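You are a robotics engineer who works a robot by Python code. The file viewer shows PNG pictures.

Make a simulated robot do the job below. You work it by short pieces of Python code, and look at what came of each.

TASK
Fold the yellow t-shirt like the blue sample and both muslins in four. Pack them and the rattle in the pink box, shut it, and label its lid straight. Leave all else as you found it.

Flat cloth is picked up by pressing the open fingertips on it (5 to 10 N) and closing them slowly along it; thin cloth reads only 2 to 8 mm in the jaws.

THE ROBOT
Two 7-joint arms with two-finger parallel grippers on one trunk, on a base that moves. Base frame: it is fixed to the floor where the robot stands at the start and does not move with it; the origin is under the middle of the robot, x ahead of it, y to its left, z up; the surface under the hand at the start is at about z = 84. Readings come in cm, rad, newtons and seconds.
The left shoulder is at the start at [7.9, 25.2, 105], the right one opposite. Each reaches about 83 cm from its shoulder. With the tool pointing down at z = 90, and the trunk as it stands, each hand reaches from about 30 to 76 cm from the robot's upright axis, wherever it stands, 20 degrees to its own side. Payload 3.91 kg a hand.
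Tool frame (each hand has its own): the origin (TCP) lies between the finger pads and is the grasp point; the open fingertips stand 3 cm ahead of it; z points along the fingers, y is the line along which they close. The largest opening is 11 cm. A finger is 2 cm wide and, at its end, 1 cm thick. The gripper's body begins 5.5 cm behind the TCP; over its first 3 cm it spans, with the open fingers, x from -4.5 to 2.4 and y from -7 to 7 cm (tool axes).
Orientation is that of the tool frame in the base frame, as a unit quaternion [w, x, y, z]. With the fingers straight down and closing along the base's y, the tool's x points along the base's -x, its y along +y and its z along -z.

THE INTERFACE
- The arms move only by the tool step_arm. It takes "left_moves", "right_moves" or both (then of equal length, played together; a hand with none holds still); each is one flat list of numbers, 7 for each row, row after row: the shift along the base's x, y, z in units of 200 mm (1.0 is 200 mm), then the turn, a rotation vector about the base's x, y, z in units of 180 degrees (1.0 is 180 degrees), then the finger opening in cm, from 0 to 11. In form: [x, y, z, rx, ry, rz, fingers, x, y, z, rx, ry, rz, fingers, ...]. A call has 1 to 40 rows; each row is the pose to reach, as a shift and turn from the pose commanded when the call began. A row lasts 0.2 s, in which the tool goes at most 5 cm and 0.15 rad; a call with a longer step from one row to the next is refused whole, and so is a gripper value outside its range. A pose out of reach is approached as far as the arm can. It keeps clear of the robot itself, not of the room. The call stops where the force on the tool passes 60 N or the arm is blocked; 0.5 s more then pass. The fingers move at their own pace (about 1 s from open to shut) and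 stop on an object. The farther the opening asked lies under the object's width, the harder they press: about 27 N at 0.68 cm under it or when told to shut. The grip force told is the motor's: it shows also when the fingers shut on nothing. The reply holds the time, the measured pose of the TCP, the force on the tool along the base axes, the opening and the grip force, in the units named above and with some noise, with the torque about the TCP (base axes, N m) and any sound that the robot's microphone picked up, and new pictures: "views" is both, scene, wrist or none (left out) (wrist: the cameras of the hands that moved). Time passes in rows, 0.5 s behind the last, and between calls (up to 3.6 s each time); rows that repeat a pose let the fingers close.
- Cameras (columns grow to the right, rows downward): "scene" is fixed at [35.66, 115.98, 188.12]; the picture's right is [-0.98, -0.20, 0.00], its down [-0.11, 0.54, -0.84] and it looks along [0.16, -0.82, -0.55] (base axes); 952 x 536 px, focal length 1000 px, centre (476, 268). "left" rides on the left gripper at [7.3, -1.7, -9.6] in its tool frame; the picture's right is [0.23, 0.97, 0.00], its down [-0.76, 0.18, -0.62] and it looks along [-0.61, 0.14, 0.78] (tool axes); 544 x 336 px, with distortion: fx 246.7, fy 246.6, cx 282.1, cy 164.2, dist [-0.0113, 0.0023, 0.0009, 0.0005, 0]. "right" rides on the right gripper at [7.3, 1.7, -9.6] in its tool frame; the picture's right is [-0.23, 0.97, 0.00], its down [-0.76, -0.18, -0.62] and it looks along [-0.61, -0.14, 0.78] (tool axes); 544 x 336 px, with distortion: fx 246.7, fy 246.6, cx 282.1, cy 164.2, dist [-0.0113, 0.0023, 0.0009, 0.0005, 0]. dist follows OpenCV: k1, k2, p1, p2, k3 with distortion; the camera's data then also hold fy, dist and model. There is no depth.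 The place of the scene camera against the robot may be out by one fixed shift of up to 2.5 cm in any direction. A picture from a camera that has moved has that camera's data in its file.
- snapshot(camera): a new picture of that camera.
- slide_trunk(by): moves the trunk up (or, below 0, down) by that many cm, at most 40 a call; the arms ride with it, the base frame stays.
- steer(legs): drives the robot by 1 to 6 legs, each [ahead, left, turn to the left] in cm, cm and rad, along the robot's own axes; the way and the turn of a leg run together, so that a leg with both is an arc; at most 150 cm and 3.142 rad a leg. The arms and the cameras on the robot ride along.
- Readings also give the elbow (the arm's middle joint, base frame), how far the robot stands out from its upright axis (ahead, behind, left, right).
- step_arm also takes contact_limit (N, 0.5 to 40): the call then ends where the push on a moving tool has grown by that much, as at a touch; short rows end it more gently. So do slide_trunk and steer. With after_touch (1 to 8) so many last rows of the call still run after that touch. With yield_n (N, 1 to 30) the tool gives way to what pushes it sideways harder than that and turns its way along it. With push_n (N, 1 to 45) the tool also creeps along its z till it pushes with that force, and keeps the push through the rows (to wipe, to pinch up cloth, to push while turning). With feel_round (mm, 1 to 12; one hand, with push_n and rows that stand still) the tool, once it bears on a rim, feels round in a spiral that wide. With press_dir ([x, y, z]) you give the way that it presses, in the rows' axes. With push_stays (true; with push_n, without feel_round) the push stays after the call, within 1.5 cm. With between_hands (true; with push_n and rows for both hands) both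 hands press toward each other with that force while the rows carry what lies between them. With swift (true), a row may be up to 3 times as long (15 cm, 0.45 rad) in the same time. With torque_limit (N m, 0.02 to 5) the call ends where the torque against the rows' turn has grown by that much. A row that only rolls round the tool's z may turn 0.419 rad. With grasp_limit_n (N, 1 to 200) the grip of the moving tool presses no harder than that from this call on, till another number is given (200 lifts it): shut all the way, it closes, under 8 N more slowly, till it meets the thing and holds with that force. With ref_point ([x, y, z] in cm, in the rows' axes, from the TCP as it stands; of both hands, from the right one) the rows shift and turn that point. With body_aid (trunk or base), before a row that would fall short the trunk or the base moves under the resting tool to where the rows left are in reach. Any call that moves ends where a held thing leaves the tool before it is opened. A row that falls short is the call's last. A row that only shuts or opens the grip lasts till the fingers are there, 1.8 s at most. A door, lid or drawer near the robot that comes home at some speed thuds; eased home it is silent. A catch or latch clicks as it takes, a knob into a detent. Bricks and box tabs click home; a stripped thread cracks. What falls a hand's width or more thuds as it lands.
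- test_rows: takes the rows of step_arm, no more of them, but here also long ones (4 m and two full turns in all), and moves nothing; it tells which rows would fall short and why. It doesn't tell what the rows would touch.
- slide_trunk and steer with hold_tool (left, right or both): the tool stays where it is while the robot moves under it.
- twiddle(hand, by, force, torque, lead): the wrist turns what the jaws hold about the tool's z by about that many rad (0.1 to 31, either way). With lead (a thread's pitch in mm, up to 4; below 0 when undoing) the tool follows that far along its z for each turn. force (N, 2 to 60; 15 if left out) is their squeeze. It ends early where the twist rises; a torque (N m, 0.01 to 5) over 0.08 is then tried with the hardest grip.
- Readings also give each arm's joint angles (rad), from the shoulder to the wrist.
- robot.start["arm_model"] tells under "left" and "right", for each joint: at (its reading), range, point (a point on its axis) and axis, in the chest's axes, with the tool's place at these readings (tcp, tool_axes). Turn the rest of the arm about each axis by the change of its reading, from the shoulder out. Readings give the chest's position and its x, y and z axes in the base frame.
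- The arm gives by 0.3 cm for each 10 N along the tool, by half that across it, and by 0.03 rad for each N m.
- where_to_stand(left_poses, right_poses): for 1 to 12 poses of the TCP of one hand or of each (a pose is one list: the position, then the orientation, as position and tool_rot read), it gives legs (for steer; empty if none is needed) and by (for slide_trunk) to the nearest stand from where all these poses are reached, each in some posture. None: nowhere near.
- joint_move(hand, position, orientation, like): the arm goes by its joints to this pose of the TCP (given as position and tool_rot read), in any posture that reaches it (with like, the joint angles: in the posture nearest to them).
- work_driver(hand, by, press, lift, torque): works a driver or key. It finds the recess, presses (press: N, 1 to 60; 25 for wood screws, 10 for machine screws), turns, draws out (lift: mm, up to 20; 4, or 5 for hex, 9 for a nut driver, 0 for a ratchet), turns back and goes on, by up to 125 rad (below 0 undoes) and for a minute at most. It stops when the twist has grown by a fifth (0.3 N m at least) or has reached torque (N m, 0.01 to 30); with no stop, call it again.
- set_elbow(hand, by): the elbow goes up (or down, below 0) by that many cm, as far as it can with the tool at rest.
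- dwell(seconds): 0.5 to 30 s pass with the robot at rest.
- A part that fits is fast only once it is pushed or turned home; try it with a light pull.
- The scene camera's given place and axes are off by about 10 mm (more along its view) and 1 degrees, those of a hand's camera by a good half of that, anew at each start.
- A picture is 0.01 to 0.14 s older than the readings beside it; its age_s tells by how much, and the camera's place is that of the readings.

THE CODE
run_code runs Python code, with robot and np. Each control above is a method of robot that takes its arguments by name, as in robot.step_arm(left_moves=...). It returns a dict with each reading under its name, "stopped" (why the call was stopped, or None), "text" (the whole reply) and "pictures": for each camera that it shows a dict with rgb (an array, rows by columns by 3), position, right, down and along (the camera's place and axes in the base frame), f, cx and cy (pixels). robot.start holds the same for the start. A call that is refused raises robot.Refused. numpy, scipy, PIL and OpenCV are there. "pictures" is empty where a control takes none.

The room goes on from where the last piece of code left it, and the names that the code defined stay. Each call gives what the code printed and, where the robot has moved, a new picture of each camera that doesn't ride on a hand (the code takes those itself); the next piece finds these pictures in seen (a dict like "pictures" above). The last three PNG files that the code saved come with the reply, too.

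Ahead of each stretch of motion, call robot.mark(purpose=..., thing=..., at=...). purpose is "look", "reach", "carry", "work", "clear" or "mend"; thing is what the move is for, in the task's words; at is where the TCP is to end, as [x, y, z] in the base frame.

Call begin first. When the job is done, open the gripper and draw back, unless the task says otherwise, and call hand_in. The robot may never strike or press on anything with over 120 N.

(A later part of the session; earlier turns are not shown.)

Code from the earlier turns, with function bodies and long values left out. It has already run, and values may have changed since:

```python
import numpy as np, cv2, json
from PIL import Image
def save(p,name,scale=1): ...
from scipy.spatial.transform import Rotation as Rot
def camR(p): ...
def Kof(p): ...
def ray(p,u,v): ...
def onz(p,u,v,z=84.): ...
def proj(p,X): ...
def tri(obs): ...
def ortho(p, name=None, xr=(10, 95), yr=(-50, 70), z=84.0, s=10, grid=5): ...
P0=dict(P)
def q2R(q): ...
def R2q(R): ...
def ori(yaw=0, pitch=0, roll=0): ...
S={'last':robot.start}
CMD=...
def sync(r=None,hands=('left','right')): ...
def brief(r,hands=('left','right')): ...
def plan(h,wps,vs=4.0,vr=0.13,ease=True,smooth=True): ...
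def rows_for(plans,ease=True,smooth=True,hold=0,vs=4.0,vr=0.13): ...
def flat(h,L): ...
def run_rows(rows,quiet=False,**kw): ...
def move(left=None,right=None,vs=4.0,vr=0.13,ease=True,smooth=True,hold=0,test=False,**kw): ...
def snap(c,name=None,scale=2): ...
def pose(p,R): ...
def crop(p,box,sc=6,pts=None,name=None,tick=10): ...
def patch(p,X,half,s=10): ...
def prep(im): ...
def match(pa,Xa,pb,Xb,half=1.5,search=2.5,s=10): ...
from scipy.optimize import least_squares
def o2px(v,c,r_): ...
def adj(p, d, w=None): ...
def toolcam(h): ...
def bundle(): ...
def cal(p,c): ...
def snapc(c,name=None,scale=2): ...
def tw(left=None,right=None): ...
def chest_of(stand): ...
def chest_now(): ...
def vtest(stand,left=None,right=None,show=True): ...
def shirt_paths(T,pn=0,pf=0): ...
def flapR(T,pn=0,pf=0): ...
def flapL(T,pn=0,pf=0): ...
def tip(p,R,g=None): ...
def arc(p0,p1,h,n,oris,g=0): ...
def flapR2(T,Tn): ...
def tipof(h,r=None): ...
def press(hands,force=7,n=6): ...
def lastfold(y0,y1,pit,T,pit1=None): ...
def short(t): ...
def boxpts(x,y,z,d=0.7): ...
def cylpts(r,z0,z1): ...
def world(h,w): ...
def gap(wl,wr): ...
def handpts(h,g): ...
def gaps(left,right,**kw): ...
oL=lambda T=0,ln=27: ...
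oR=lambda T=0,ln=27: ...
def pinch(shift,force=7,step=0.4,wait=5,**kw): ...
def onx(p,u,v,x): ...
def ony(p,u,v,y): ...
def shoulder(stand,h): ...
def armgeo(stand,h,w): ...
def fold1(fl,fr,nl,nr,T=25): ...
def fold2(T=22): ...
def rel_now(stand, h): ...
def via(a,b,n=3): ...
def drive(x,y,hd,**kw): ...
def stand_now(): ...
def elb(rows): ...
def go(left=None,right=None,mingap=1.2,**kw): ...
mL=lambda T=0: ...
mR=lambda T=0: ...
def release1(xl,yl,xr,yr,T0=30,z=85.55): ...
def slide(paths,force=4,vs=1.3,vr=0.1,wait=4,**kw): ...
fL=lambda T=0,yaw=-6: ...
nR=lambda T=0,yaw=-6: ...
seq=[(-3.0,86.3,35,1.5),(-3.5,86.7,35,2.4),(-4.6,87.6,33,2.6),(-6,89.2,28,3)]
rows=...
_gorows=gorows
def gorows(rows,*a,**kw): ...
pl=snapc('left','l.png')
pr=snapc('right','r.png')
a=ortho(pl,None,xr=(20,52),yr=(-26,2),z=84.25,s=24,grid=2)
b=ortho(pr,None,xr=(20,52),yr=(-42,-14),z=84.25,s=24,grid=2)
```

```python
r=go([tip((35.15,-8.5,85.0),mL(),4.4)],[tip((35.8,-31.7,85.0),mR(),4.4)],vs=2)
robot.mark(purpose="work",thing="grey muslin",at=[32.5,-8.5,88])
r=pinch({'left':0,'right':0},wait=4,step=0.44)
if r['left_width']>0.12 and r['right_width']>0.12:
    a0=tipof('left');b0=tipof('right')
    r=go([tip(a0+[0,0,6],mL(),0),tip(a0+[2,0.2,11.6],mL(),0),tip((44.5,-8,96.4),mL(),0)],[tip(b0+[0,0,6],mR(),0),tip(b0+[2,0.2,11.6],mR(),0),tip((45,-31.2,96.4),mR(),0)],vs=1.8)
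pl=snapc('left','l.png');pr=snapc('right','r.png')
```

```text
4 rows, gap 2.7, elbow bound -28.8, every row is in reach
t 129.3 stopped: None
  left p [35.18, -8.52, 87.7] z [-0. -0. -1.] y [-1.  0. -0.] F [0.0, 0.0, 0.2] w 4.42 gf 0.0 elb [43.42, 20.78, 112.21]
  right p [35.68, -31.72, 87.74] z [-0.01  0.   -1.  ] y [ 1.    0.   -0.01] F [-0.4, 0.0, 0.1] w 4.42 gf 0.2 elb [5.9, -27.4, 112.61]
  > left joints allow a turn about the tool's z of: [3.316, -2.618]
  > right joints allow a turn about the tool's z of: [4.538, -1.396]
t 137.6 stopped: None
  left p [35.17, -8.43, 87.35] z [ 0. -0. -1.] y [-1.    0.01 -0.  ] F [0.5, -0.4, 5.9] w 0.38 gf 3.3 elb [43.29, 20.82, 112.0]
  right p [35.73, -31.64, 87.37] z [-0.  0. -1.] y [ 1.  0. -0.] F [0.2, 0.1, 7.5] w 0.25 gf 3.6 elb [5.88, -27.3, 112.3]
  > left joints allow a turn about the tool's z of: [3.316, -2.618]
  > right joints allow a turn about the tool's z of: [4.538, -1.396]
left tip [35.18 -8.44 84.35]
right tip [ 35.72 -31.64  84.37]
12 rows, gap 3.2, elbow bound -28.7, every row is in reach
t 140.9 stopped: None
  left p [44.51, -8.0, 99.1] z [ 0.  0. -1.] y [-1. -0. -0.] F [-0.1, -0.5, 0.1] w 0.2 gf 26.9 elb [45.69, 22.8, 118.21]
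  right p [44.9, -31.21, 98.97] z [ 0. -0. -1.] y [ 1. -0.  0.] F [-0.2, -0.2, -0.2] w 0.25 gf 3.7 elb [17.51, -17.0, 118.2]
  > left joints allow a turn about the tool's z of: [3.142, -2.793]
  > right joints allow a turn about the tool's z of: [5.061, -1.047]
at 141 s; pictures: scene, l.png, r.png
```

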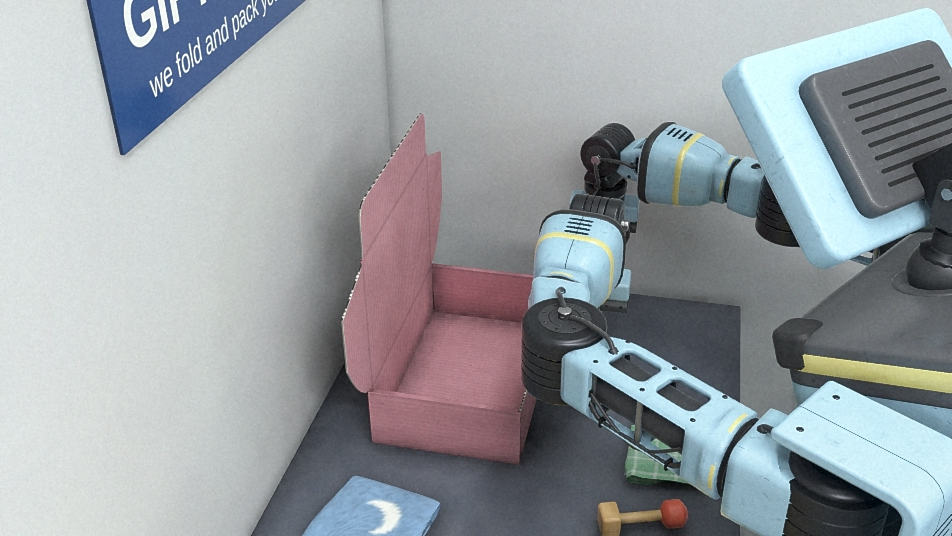

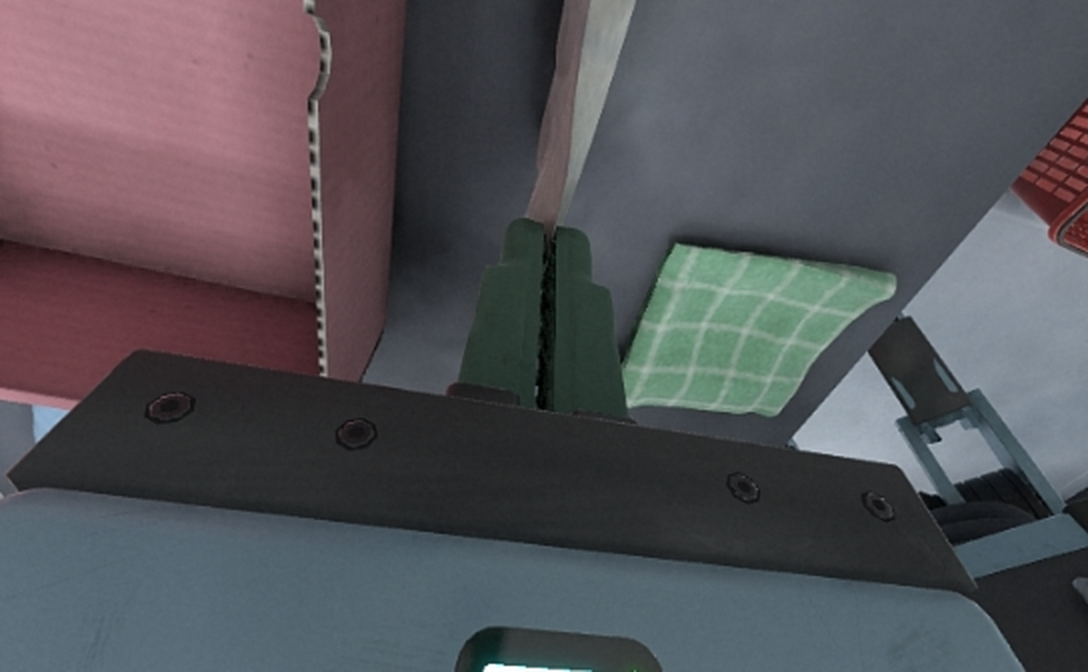

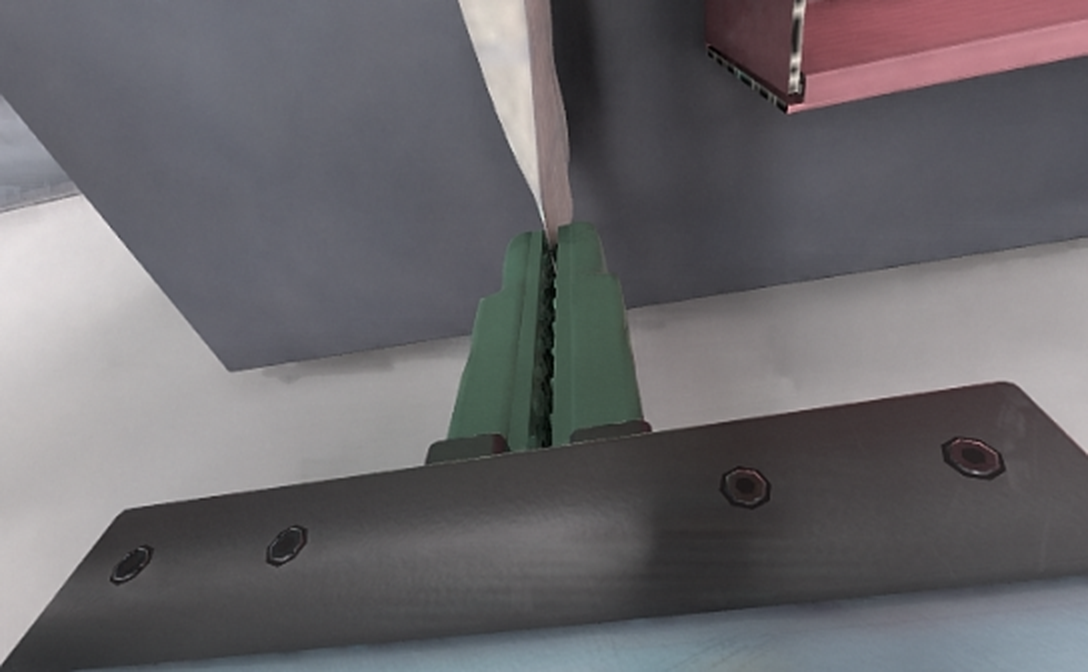

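```python
prof=[(-1.7,10.8,0),(-4.0,9.6,6),(-6.4,7.8,13),(-8.3,5.6,20),(-9.8,3.4,28),(-10.9,1.5,35)]
L=[tip((44.5+d,-8,84.4+h),mL(T),0) for d,h,T in prof];R_=[tip((45+d,-31.2,84.4+h),mR(T),0) for d,h,T in prof]
seq=[(-11.1,86.2,35,1.5),(-11.6,86.6,35,2.4),(-12.7,87.5,32,2.6),(-13.8,89.2,26,3)]
rel={'left':[tip((44.5+d,-8,z),mL(T),g) for d,z,T,g in seq],'right':[tip((45+d,-31.2,z),mR(T),g) for d,z,T,g in seq]}
rows=rows_for({'left':plan('left',L,1.5),'right':plan('right',R_,1.5)})
for h in rows: rows[h]+=rel[h]
r=gorows(rows,wall=-35)
robot.mark(purpose="reach",thing="grey muslin",at=[38,-19.5,87.5])
r=go([tip((32,-2,94),ori(80,0,-12),4.4),tip((34,12,97),ori(55),8)],[tip((32,-28,94),ori(-65,0,12),4.4),tip((35,-20,94),ori(0),4.4)])
pl=snapc('left','l.png');pr=snapc('right','r.png');ps=snapc('scene')
a=ortho(ps,None,xr=(24,52),yr=(-36,-2),z=84.4,s=21,grid=2);b=ortho(pr,None,xr=(24,52),yr=(-36,-2),z=84.4,s=21,grid=2)
Image.fromarray(np.hstack([a,b])).save('o1.png')
```

```text
17 rows, gap 3.2, elbow bound -32.6, every row is in reach
t 145.6 stopped: None
  left p [29.47, -7.95, 91.58] z [ 0.44  0.   -0.9 ] y [-0.9  -0.   -0.44] F [0.0, -0.1, 0.1] w 2.95 gf 0.0 elb [39.1, 15.99, 116.11]
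  right p [29.83, -31.22, 91.49] z [ 0.44 -0.   -0.9 ] y [0.9  0.   0.44] F [-0.1, 0.1, 0.0] w 3.02 gf 0.1 elb [-9.02, -31.81, 112.69]
  > left joints allow a turn about the tool's z of: [3.665, -2.443]
  > right joints allow a turn about the tool's z of: [4.538, -1.571]
14 rows, gap 3.6, elbow bound -32.5, every row is in reach
t 149.2 stopped: None
  left p [34.04, 12.1, 99.65] z [ 0.  0. -1.] y [-0.82  0.57 -0.  ] F [0.1, -0.3, 0.2] w 8.05 gf 0.1 elb [51.6, 37.4, 118.9]
  right p [34.95, -20.1, 96.62] z [ 0. -0. -1.] y [ 0.  1. -0.] F [-0.3, -0.1, 0.0] w 4.5 gf 0.1 elb [5.2, -28.41, 116.9]
  > left joints allow a turn about the tool's z of: [2.967, -2.793]
  > right joints allow a turn about the tool's z of: [5.76, -0.175]
at 149 s; pictures: scene, l.png, r.png, o1.png
```

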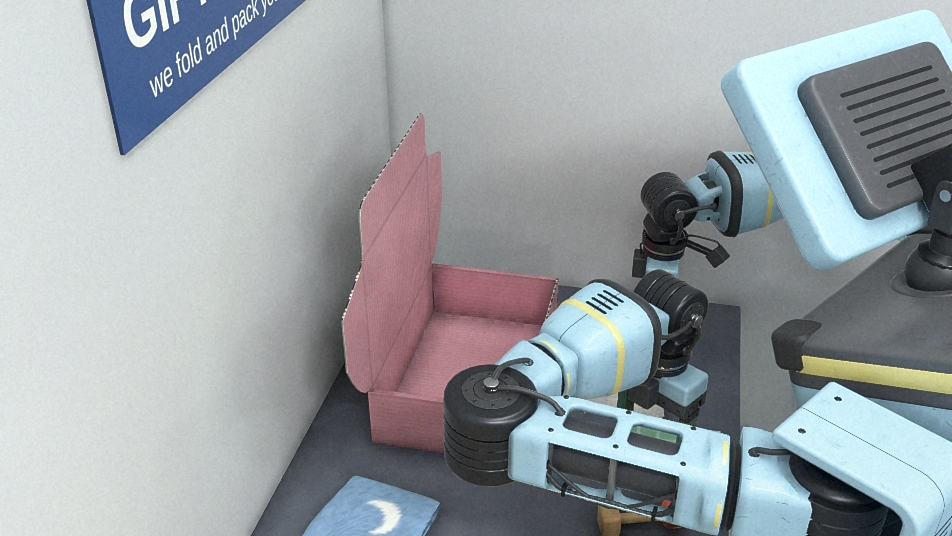

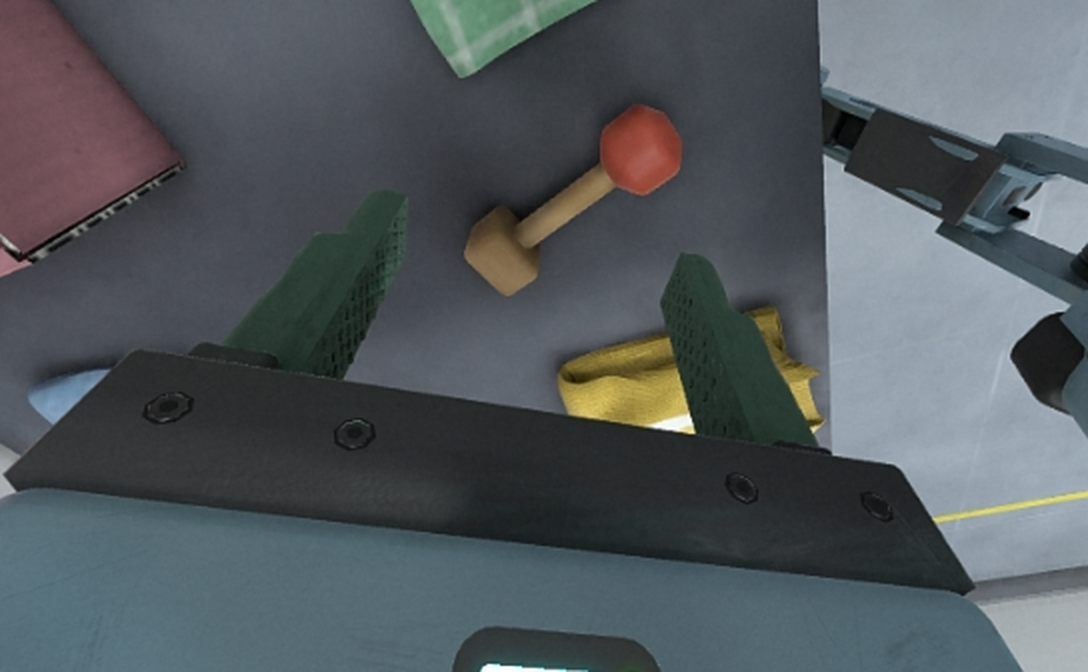

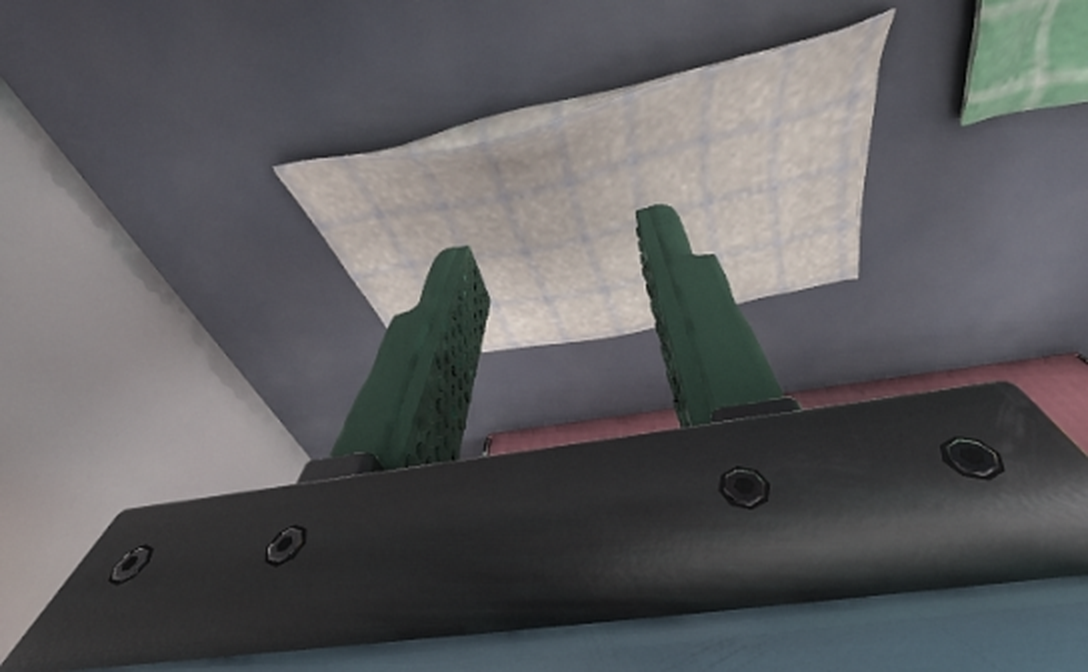

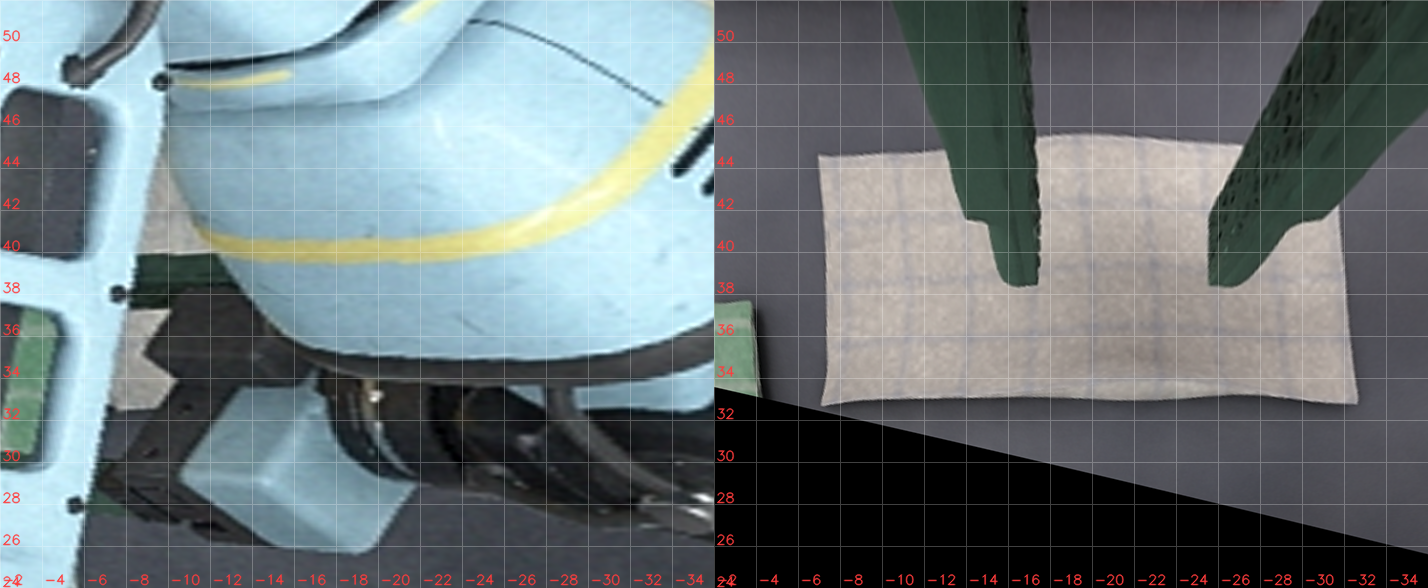

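```python
AM=robot.start['arm_model']
def fk(h,q):
    m=AM[h];R=np.eye(3);t=np.zeros(3);pts=[]
    for i in range(7):
        p=np.array(m['point'][i]);a=np.array(m['axis'][i]);a=a/np.linalg.norm(a)
        pts.append(R@p+t)
        Ri=Rot.from_rotvec(a*(q[i]-m['at'][i])).as_matrix();ti=p-Ri@p
        t=R@ti+t;R=R@Ri
    return R@np.array(m['tcp'])+t,R@np.array(m['tool_axes']).T,np.array(pts)
def fkw(h,q,chest):
    p,R,pts=fk(h,q);cp,cR=chest
    return cp+cR.apply(p),cR*Rot.from_matrix(R),cp+cR.apply(pts)
r=S['last']
for h in('left','right'):
    p,R,pts=fkw(h,r[h+'_joint angles'],chest_now());print(h,np.round(p,1),r[h+'_position'],np.round(pts[3],1),r[h+'_elbow'],r[h+'_joint angles'])
def ik(h,w,chest,q0,elbz=None):
    lo,hi=np.array(AM[h]['range']).T
    def f(q):
        p,R,pts=fkw(h,q,chest)
        o=list(p-w[0])+list(30*(R*w[1].inv()).as_rotvec())+list(0.02*(q-q0))
        if elbz is not None:o.append(0.05*(pts[3][2]-elbz))
        return np.array(o)
    s=least_squares(f,np.clip(q0,lo+1e-3,hi-1e-3),bounds=(lo,hi));p,R,pts=fkw(h,s.x,chest)
    return s.x,np.linalg.norm(s.fun[:6]),pts[3]
q0=np.array(r['right_joint angles'])
for st,w in(((4,12,-5,119.2),tip((45,-15,95),ori(0))),((4,12,-5,119.2),tip((30,-4,85),ori(0))),((4,12,-5,119.2),tip((63,-20,86),ori(0)))):
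    for ez in(90,100,112,125,135,145):
        q,e,el=ik('right',w,chest_of(st),q0,ez);print(st,np.round(w[0]),ez,'err %.2f'%e,np.round(el,1),np.round(q,2))
```

```text
left [34.  12.1 99.6] [34.04, 12.1, 99.65] [ 51.6  37.4 118.9] [51.6, 37.4, 118.9] [1.97, 0.562, -1.581, 2.222, -1.557, 1.564, 0.098]
right [ 35.  -20.1  96.6] [34.95, -20.1, 96.62] [  5.2 -28.4 116.9] [5.2, -28.41, 116.9] [1.904, 0.552, -1.583, 1.538, -1.613, 1.531, -2.768]
(4, 12, -5, 119.2) [ 45. -15.  98.] 90 err 0.05 [ 26.8 -36.8 104.8] [ 1.3   0.76 -0.82  2.07 -1.87  2.01 -2.17]
(4, 12, -5, 119.2) [ 45. -15.  98.] 100 err 0.02 [ 26.8 -36.8 104.8] [ 1.31  0.76 -0.82  2.07 -1.87  2.01 -2.17]
(4, 12, -5, 119.2) [ 45. -15.  98.] 112 err 0.00 [ 27.  -39.6 112. ] [ 1.62  0.89 -1.22  2.07 -1.71  1.75 -2.11]
(4, 12, -5, 119.2) [ 45. -15.  98.] 125 err 0.00 [ 27.5 -39.1 125. ] [ 2.29  0.87 -2.03  2.07 -1.47  1.3  -2.1 ]
(4, 12, -5, 119.2) [ 45. -15.  98.] 135 err 0.00 [ 28.1 -33.5 135. ] [ 2.67  0.62 -2.55  2.07 -1.21  0.91 -2.2 ]
(4, 12, -5, 119.2) [ 45. -15.  98.] 145 err 0.02 [ 28.1 -33.1 135.4] [ 2.68  0.61 -2.57  2.07 -1.2   0.89 -2.21]
(4, 12, -5, 119.2) [30. -4. 88.] 90 err 0.02 [ 23.1 -31.9  95.6] [ 0.99  0.61 -1.09  2.45 -2.22  2.01 -1.73]
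(4, 12, -5, 119.2) [30. -4. 88.] 100 err 0.00 [ 26.2 -33.8 100. ] [ 1.19  0.67 -1.3   2.45 -2.12  1.85 -1.61]
(4, 12, -5, 119.2) [30. -4. 88.] 112 err 0.00 [ 32.4 -34.4 112. ] [ 1.74  0.67 -1.84  2.45 -1.99  1.45 -1.4 ]
(4, 12, -5, 119.2) [30. -4. 88.] 125 err 0.00 [ 36.3 -28.3 125. ] [ 2.23  0.44 -2.33  2.45 -1.92  0.98 -1.2 ]
(4, 12, -5, 119.2) [30. -4. 88.] 135 err 0.01 [ 36.6 -19.9 132.6] [ 2.47  0.16 -2.57  2.45 -1.96  0.62 -1.01]
(4, 12, -5, 119.2) [30. -4. 88.] 145 err 0.05 [ 36.6 -19.8 132.7] [ 2.47  0.16 -2.57  2.45 -1.95  0.62 -1.01]
(4, 12, -5, 119.2) [ 63. -20.  89.] 90 err 0.03 [ 33.3 -22.8 100. ] [ 1.26  0.24 -0.36  1.13 -2.68  1.92 -3.  ]
(4, 12, -5, 119.2) [ 63. -20.  89.] 100 err 0.00 [ 33.3 -22.9 100.1] [ 1.26  0.25 -0.37  1.13 -2.67  1.92 -3.  ]
(4, 12, -5, 119.2) [ 63. -20.  89.] 112 err 0.00 [ 34.6 -31.3 112. ] [ 1.72  0.57 -1.48  1.13 -1.73  1.46 -2.66]
(4, 12, -5, 119.2) [ 63. -20.  89.] 125 err 0.00 [ 37.5 -26.  124.3] [ 2.21  0.35 -2.57  1.13 -0.83  0.95 -2.83]
(4, 12, -5, 119.2) [ 63. -20.  89.] 135 err 0.03 [ 37.5 -26.  124.3] [ 2.21  0.35 -2.57  1.13 -0.83  0.95 -2.82]
(4, 12, -5, 119.2) [ 63. -20.  89.] 145 err 0.05 [ 37.5 -26.  124.4] [ 2.21  0.35 -2.57  1.13 -0.83  0.95 -2.82]
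at 149 s; pictures: none, as the robot has not moved
```

```python
ims=[snap('scene')['rgb'].astype(float) for _ in range(6)]
psm=dict(snapc('scene'));psm['rgb']=np.clip(np.mean(ims,0),0,255).astype(np.uint8)
crop(psm,(330,100,460,270),7,name='c.png');crop(psm,(330,250,460,410),7,name='c2.png');
```

```text
at 149 s; pictures: c.png, c2.png
```

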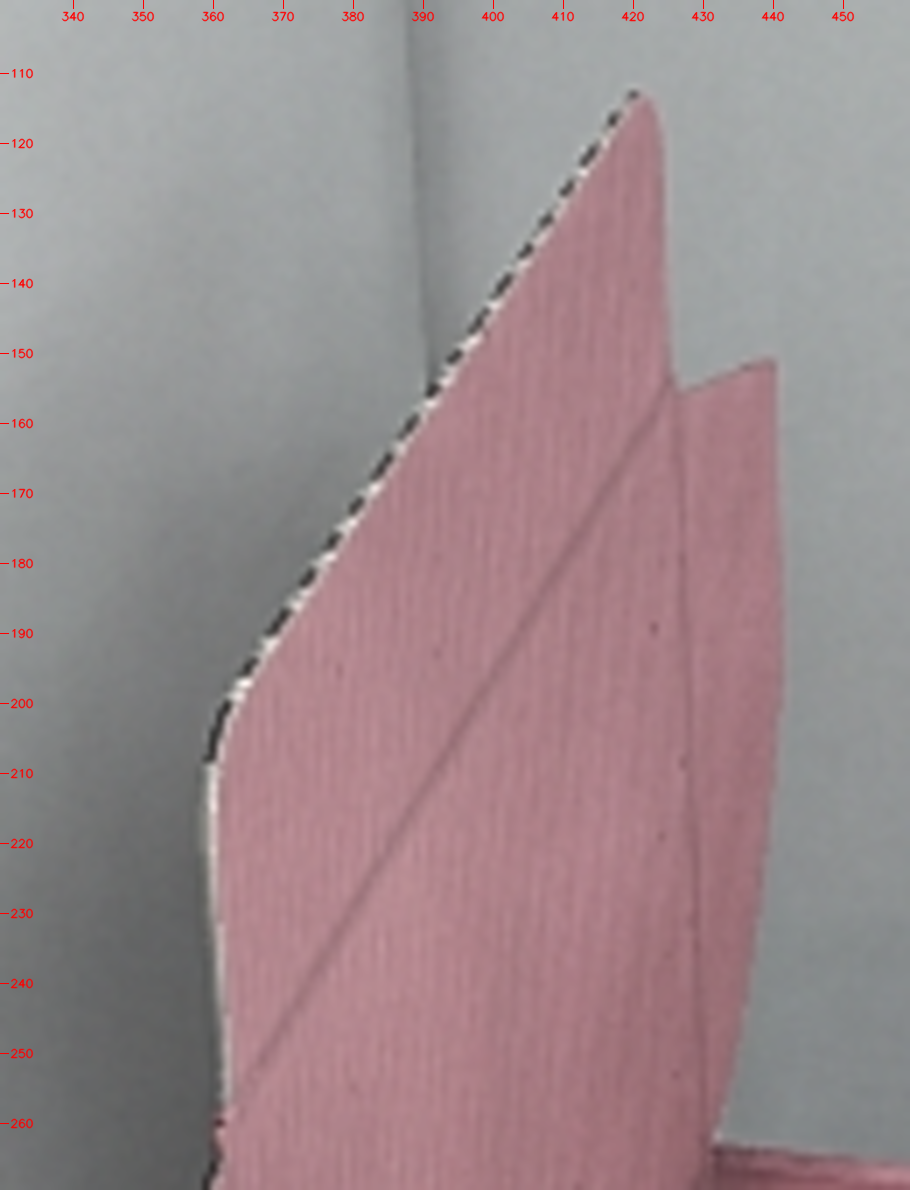

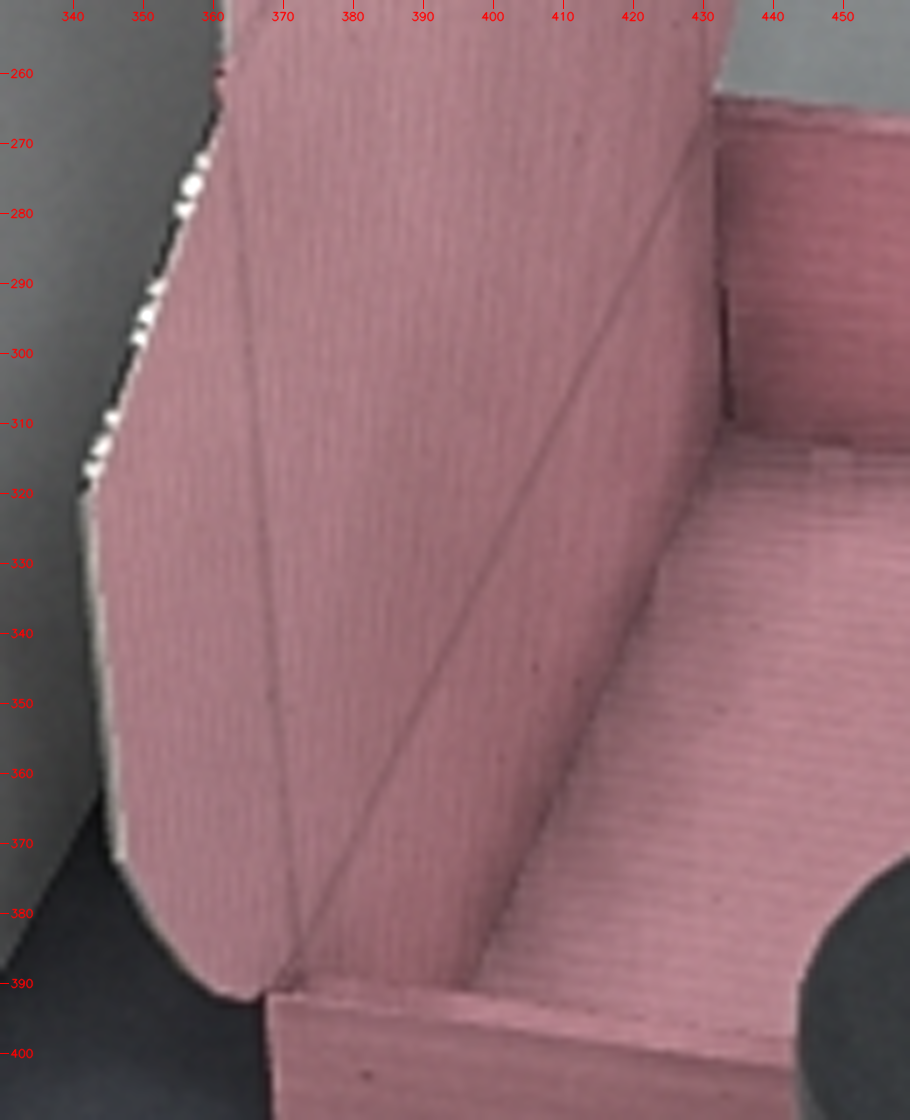

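```python
ps=snapc('scene');p0=cal(P0['scene'],'scene')
for n,uv,z in(('nlb',(518.5,463),84.1),('flb',(372,443),84.1),('nlt',(520.5,414),94.2),('flt',(368,392),94.2),('frt',(431.5,263),94.2),('nrt',(557.5,278),94.2),('hingeL',(372.5,385),94.2),('hingeR',(430.5,267),94.2)):
    print(n,np.round(onz(p0,*uv,z),2))
HL=onz(p0,372.5,385,94.2);HR=onz(p0,430.5,267,94.2);ey=(HL-HR)/np.linalg.norm(HL-HR);ex=np.cross(ey,[0,0,1]);print(np.degrees(np.arctan2(ex[1],ex[0])),np.linalg.norm(HL-HR))
pts={'creaseTL':(362,258),'creaseTR':(425.5,154),'flapTL':(361,203),'flapTR':(422,112),'wLtop0':(362,265),'wLtop':(342.5,320),'wLmid':(346.5,372),'wLlow':(357,389),'wLlow2':(365,392.5),'wRtop0':(426.5,156),'wRtop':(440.5,151),'wRmid':(441.5,198)}
for th in(-6,-3,0,3,6):
    up=np.cos(np.radians(th))*np.array([0,0,1])+np.sin(np.radians(th))*ex;n=np.cross(ey,up);o=[]
    for k,uv in pts.items():
        d=ray(p0,*uv);X=p0['position']+d*((HR-p0['position'])@n)/(d@n);o.append('%s(%.1f,%.1f)'%(k,(X-HR)@ey,(X-HR)@up))
    print(th,' '.join(o))
```

```text
nlb [53.28  6.37 84.1 ]
flb [75.99  5.94 84.1 ]
nlt [52.97  6.99 94.2 ]
flt [75.85  5.99 94.2 ]
frt [ 74.67 -30.4   94.2 ]
nrt [ 52.08 -29.26  94.2 ]
hingeL [75.64  4.3  94.2 ]
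hingeR [ 74.54 -29.08  94.2 ]
-1.8798996784820194 33.405668109792664
-6 creaseTL(40.4,27.0) creaseTR(9.4,26.9) flapTL(41.4,35.7) flapTR(13.3,35.7) wLtop0(40.3,25.9) wLtop(47.8,22.3) wLmid(45.8,12.3) wLlow(41.0,5.5) wLlow2(37.1,1.6) wRtop0(8.6,26.2) wRtop(-1.0,22.4) wRmid(-4.6,11.5)
-3 creaseTL(36.3,24.2) creaseTR(4.1,24.1) flapTL(36.1,32.5) flapTR(6.4,32.4) wLtop0(36.4,23.2) wLtop(44.7,19.9) wLmid(44.1,10.8) wLlow(40.2,4.7) wLlow2(36.9,1.4) wRtop0(3.5,23.5) wRtop(-5.7,20.0) wRmid(-7.1,10.1)
0 creaseTL(33.0,22.0) creaseTR(-0.2,21.9) flapTL(31.6,29.8) flapTR(0.7,29.7) wLtop0(33.3,21.0) wLtop(42.2,18.0) wLmid(42.7,9.7) wLlow(39.6,4.2) wLlow2(36.7,1.2) wRtop0(-0.7,21.3) wRtop(-9.5,18.0) wRmid(-9.0,9.0)
3 creaseTL(30.3,20.2) creaseTR(-3.8,20.1) flapTL(27.7,27.6) flapTR(-4.2,27.6) wLtop0(30.6,19.3) wLtop(40.1,16.4) wLmid(41.6,8.8) wLlow(39.1,3.8) wLlow2(36.5,1.1) wRtop0(-4.2,19.6) wRtop(-12.6,16.5) wRmid(-10.5,8.2)
6 creaseTL(27.9,18.8) creaseTR(-6.8,18.7) flapTL(24.4,25.8) flapTR(-8.4,25.8) wLtop0(28.4,17.9) wLtop(38.4,15.2) wLmid(40.7,8.0) wLlow(38.7,3.5) wLlow2(36.4,1.0) wRtop0(-7.2,18.1) wRtop(-15.3,15.2) wRmid(-11.8,7.5)
at 149 s; pictures: none, as the robot has not moved
```

```python
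def packseq():
    s=[tip((60,-8,106),ori(0),0),tip((63.5,-25,106),ori(0),0),tip((63.5,-25,96),ori(0),0),tip((63.5,-16,86.5),ori(0,0,-15),0),tip((62,-10,98),ori(0),3),
       tip((45,-1,98),ori(-90),3),tip((30.3,-2.8,92),ori(-178),3),tip((30.3,-2.8,84.5),ori(-178),3),tip((33,-1,105),ori(-150),0),tip((50,-3,106),ori(-75),0),tip((63.5,-25,106),ori(0),0),tip((62,-10,98),ori(0),3),
       tip((45,20,98),ori(-60),3),tip((38.5,34,92),ori(-90),3),tip((38.5,34,85),ori(-90),3),tip((40,30,110),ori(-70),0),tip((55,5,111),ori(-20),0),tip((63.5,-12,111),ori(0),0),tip((63.5,0,87),ori(0),0),tip((60,3,98),ori(0),0),
       tip((34.5,15.3,95),ori(15),6),tip((34.5,15.3,85),ori(15),6),tip((45,8,100),ori(0),6),tip((63,-20,99),ori(0),6)]
    return s
s=packseq()
for st in[(4,12,-5,119.2),(6,20,-5,119.2),(4,18,0,119.2),(3,17,0,119.2),(2,15,0,119.2),(4,20,5,119.2)]:
    Lp=[tip(np.array([st[0],st[1],0])+Rot.from_euler('z',st[2],degrees=True).apply([36,34,100]),ori(60+st[2]),4)]*len(s)
    g=[armgeo(st,'right',w) for w in s]
    print(st,'dmax %.1f dmin %.1f elb %.1f'%(max(x[0] for x in g),min(x[0] for x in g),min(x[1] for x in g)),short(vtest(st,Lp,s,False)))
```

```text
Traceback (most recent call last):
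  File "code63", line 12, in <module>
    print(st,'dmax %.1f dmin %.1f elb %.1f'%(max(x[0] for x in g),min(x[0] for x in g),min(x[1] for x in g)),short(vtest(st,Lp,s,False)))
                                                                                                                   ~~~~~^^^^^^^^^^^^^^^
  File "code13", line 14, in vtest
    r=robot.test_rows(**a);t=r['text']
Refused: row 23 goes too far
at 149 s; pictures: scene
```

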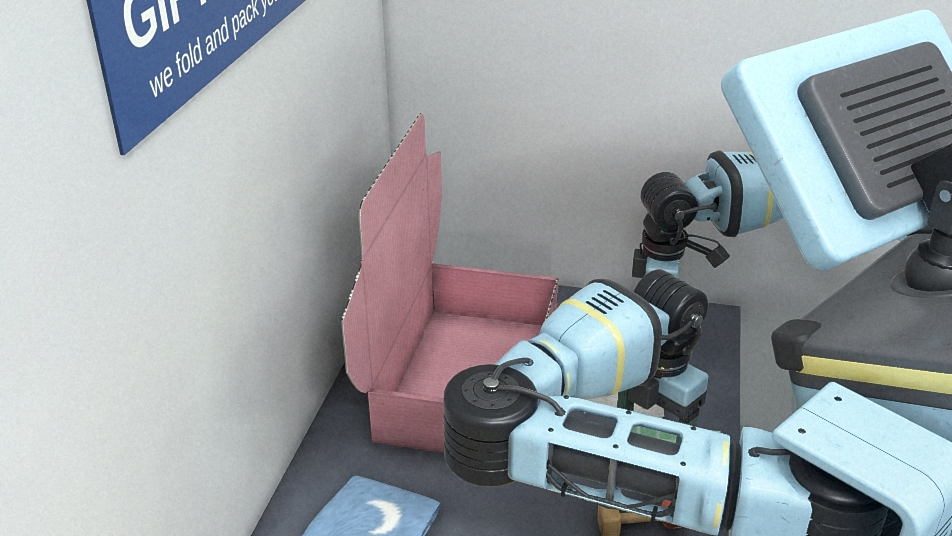

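```python
for st in[(4,12,-5,119.2),(6,20,-5,119.2),(4,18,0,119.2),(3,17,0,119.2),(2,15,0,119.2),(4,20,5,119.2)]:
    g=[armgeo(st,'right',w) for w in s]
    print(st,'dmax %.1f dmin %.1f elb %.1f'%(max(x[0] for x in g),min(x[0] for x in g),min(x[1] for x in g)))
    for part in(s[:12],s[11:]):
        Lp=[tip(np.array([st[0],st[1],0])+Rot.from_euler('z',st[2],degrees=True).apply([34,40,100]),ori(60+st[2]),4)]*len(part)
        print('    ',short(vtest(st,Lp,part,False)))
```

```text
(4, 12, -5, 119.2) dmax 58.8 dmin 26.0 elb -33.7
     right: row 7, 8, 9, 10 (row 7: joint 7 at its end; short by 5.5 cm and 1.658 rad
     right: row 3, 4, 5, 6 (row 3: the arm would meet the robot's body; short by 8.1 cm and 0.262 rad
(6, 20, -5, 119.2) dmax 58.6 dmin 21.9 elb -33.5
     right: row 7, 8, 9, 10 (row 7: joint 7 at its end; short by 6.2 cm and 1.85 rad
     every row is in reach
(4, 18, 0, 119.2) dmax 57.9 dmin 22.0 elb -33.7
     right: row 7, 8, 9, 10 (row 7: joint 7 at its end; short by 5.9 cm and 1.78 rad
     every row is in reach
(3, 17, 0, 119.2) dmax 58.5 dmin 23.1 elb -33.7
     right: row 7, 8, 9, 10 (row 7: joint 7 at its end; short by 5.7 cm and 1.763 rad
     every row is in reach
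(2, 15, 0, 119.2) dmax 58.9 dmin 24.6 elb -33.7
     right: row 7, 8, 9, 10 (row 7: joint 7 at its end; short by 5.9 cm and 1.763 rad
     right: row 3, 4 (row 3: the arm would meet the robot's body; short by 0.6 cm and 0.017 rad
(4, 20, 5, 119.2) dmax 56.7 dmin 19.5 elb -33.6
     right: row 7, 8, 9, 10 (row 7: joint 4 at its end; short by 7.0 cm and 2.042 rad
     every row is in reach
at 149 s; pictures: scene
```

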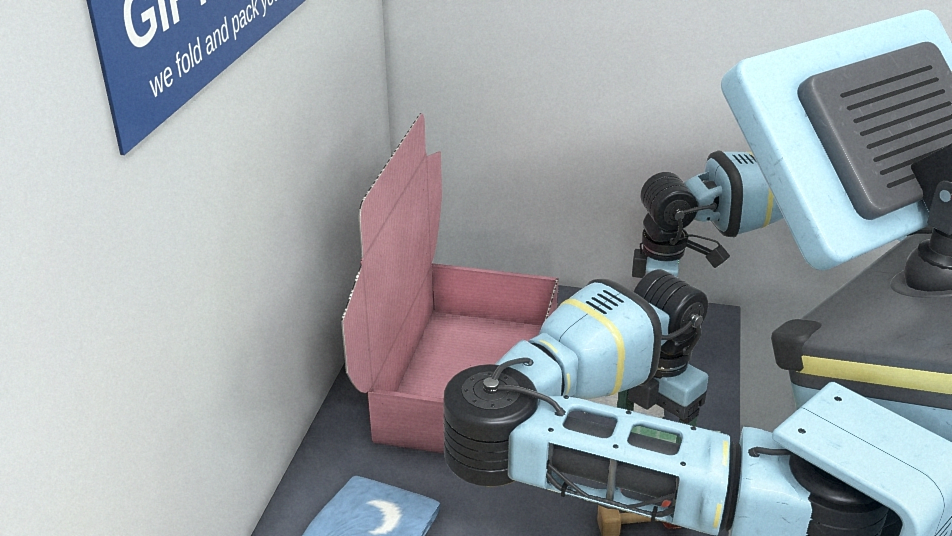

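```python
r=go(right=[tip((38.8,-19.7,88),ori(0),4.4),tip((39.1,-19.65,85.1),ori(0),4.4)],vs=3)
robot.mark(purpose="work",thing="grey muslin",at=[39,-19.6,109])
r=pinch({'right':0},wait=4,step=0.44)
pr=snapc('right');crop(pr,(150,0,400,180),4,name='c.png')
if r['right_width']>0.15:
    b0=tipof('right')
    r=go(right=[tip(b0+[0,0,10],ori(0),0),tip((39,-19,106.5),ori(-8),0)],vs=2.2)
pl=snapc('left','l.png');pr=snapc('right','r.png')
```

```text
5 rows, gap 16.6, elbow bound -28.2, every row is in reach
t 150.5 stopped: None
  right p [39.13, -19.73, 87.65] z [-0.  0. -1.] y [ 0.  1. -0.] F [-0.2, -0.1, 0.0] w 4.5 gf 0.1 elb [9.31, -25.19, 112.41]
  > right joints allow a turn about the tool's z of: [5.934, 0.0]
t 154.4 stopped: None
  right p [39.2, -19.7, 87.37] z [ 0.   -0.01 -1.  ] y [ 0.    1.   -0.01] F [0.3, 0.7, 7.9] w 0.2 gf 27.1 elb [9.41, -25.02, 112.2]
  > right joints allow a turn about the tool's z of: [5.934, 0.0]
right tip [ 39.2  -19.72  84.37]
12 rows, gap 16.3, elbow bound -26.5, every row is in reach
t 157.3 stopped: None
  right p [38.88, -19.03, 109.21] z [-0.  0. -1.] y [0.14 0.99 0.  ] F [-0.3, -0.2, 0.0] w 0.2 gf 26.9 elb [9.21, -25.5, 122.69]
  > right joints allow a turn about the tool's z of: [5.76, -0.175]
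at 158 s; pictures: scene, c.png, l.png, r.png
```

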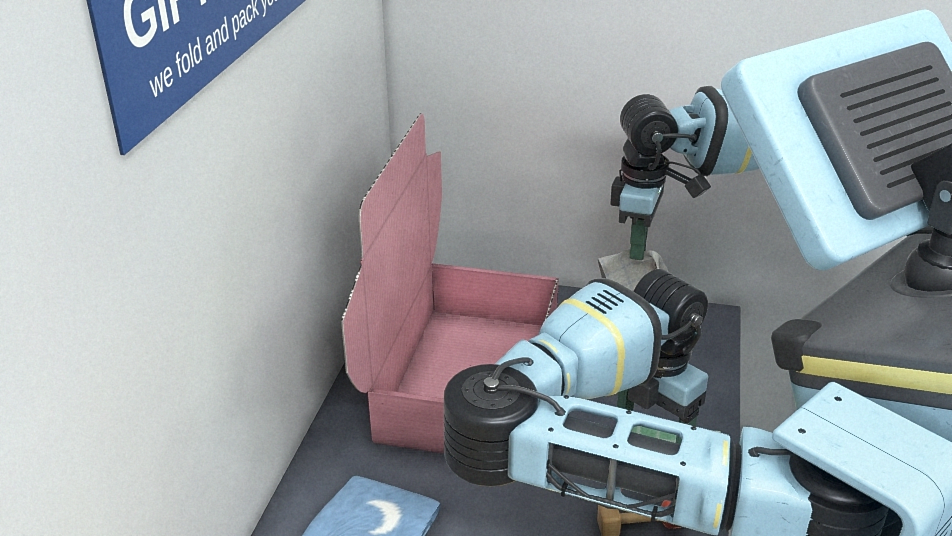

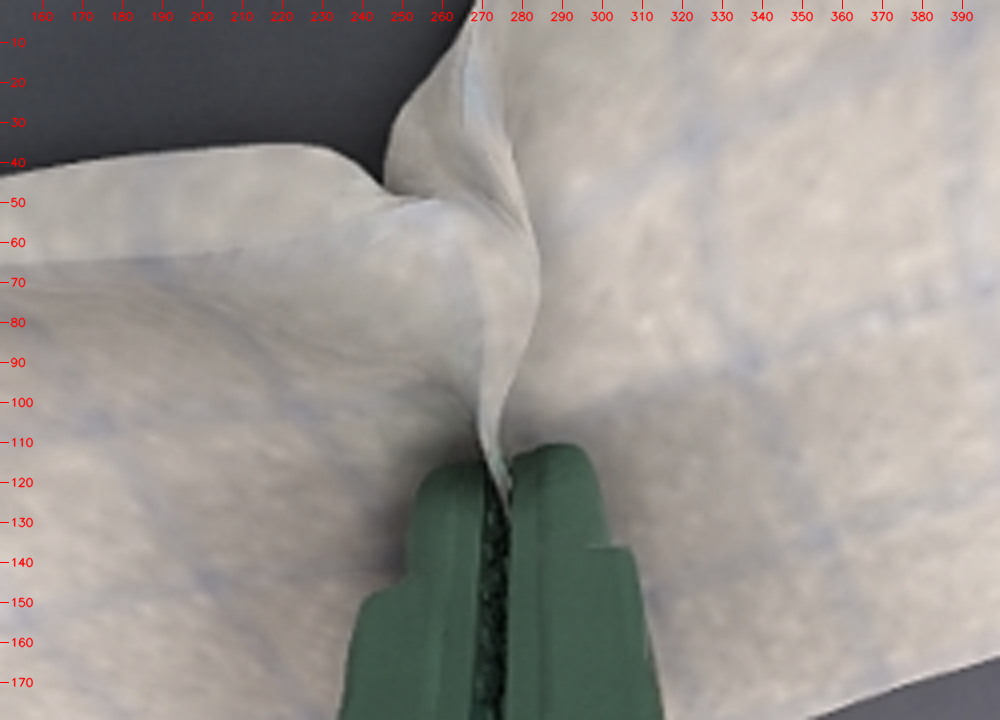

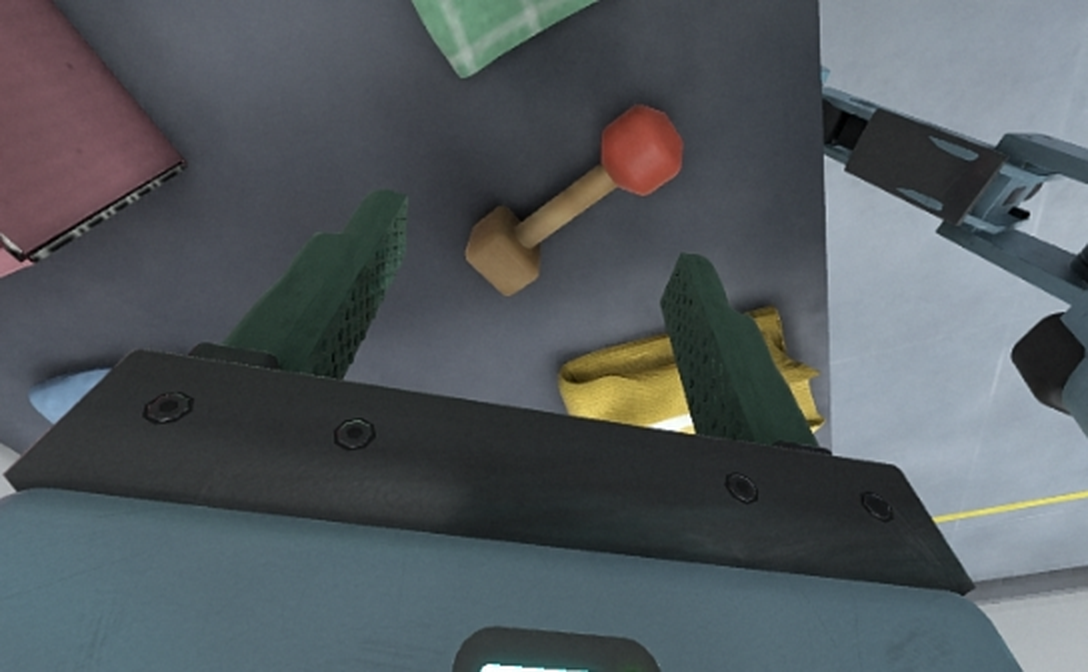

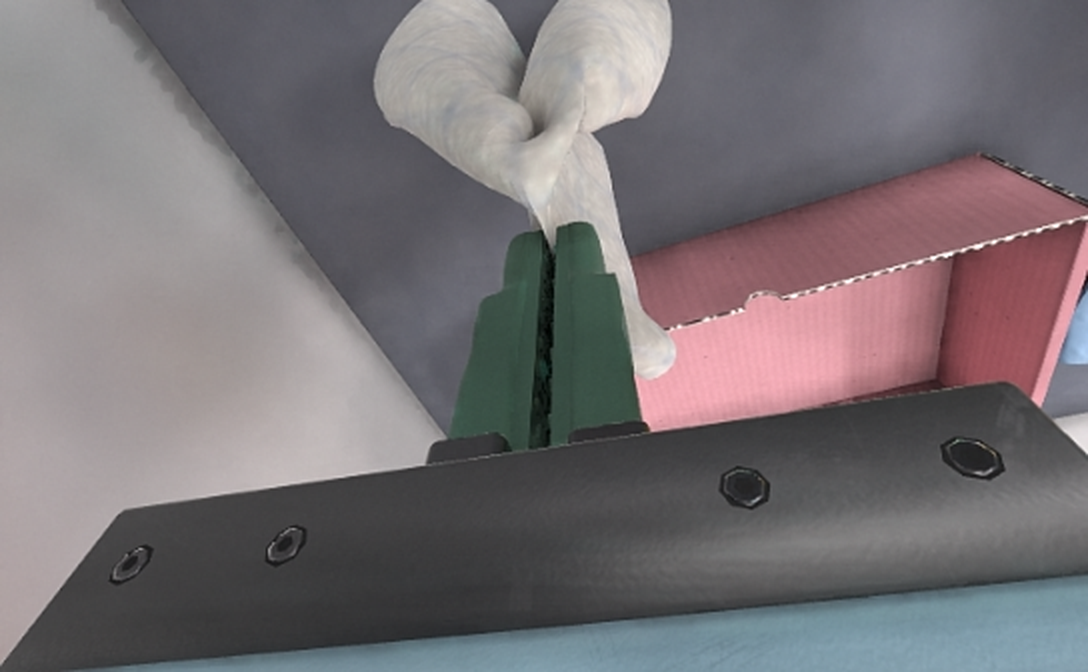

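```python
ps=snapc('scene');crop(ps,(570,200,720,320),7,name='c.png')
q=dict(pr);q['rgb']=np.clip((np.mean([snap('right')['rgb'].astype(float) for _ in range(4)],0)-80)*2.0,0,255).astype(np.uint8);crop(q,(170,0,370,210),5,name='c2.png');
```

```text
at 159 s; pictures: c.png, c2.png
```

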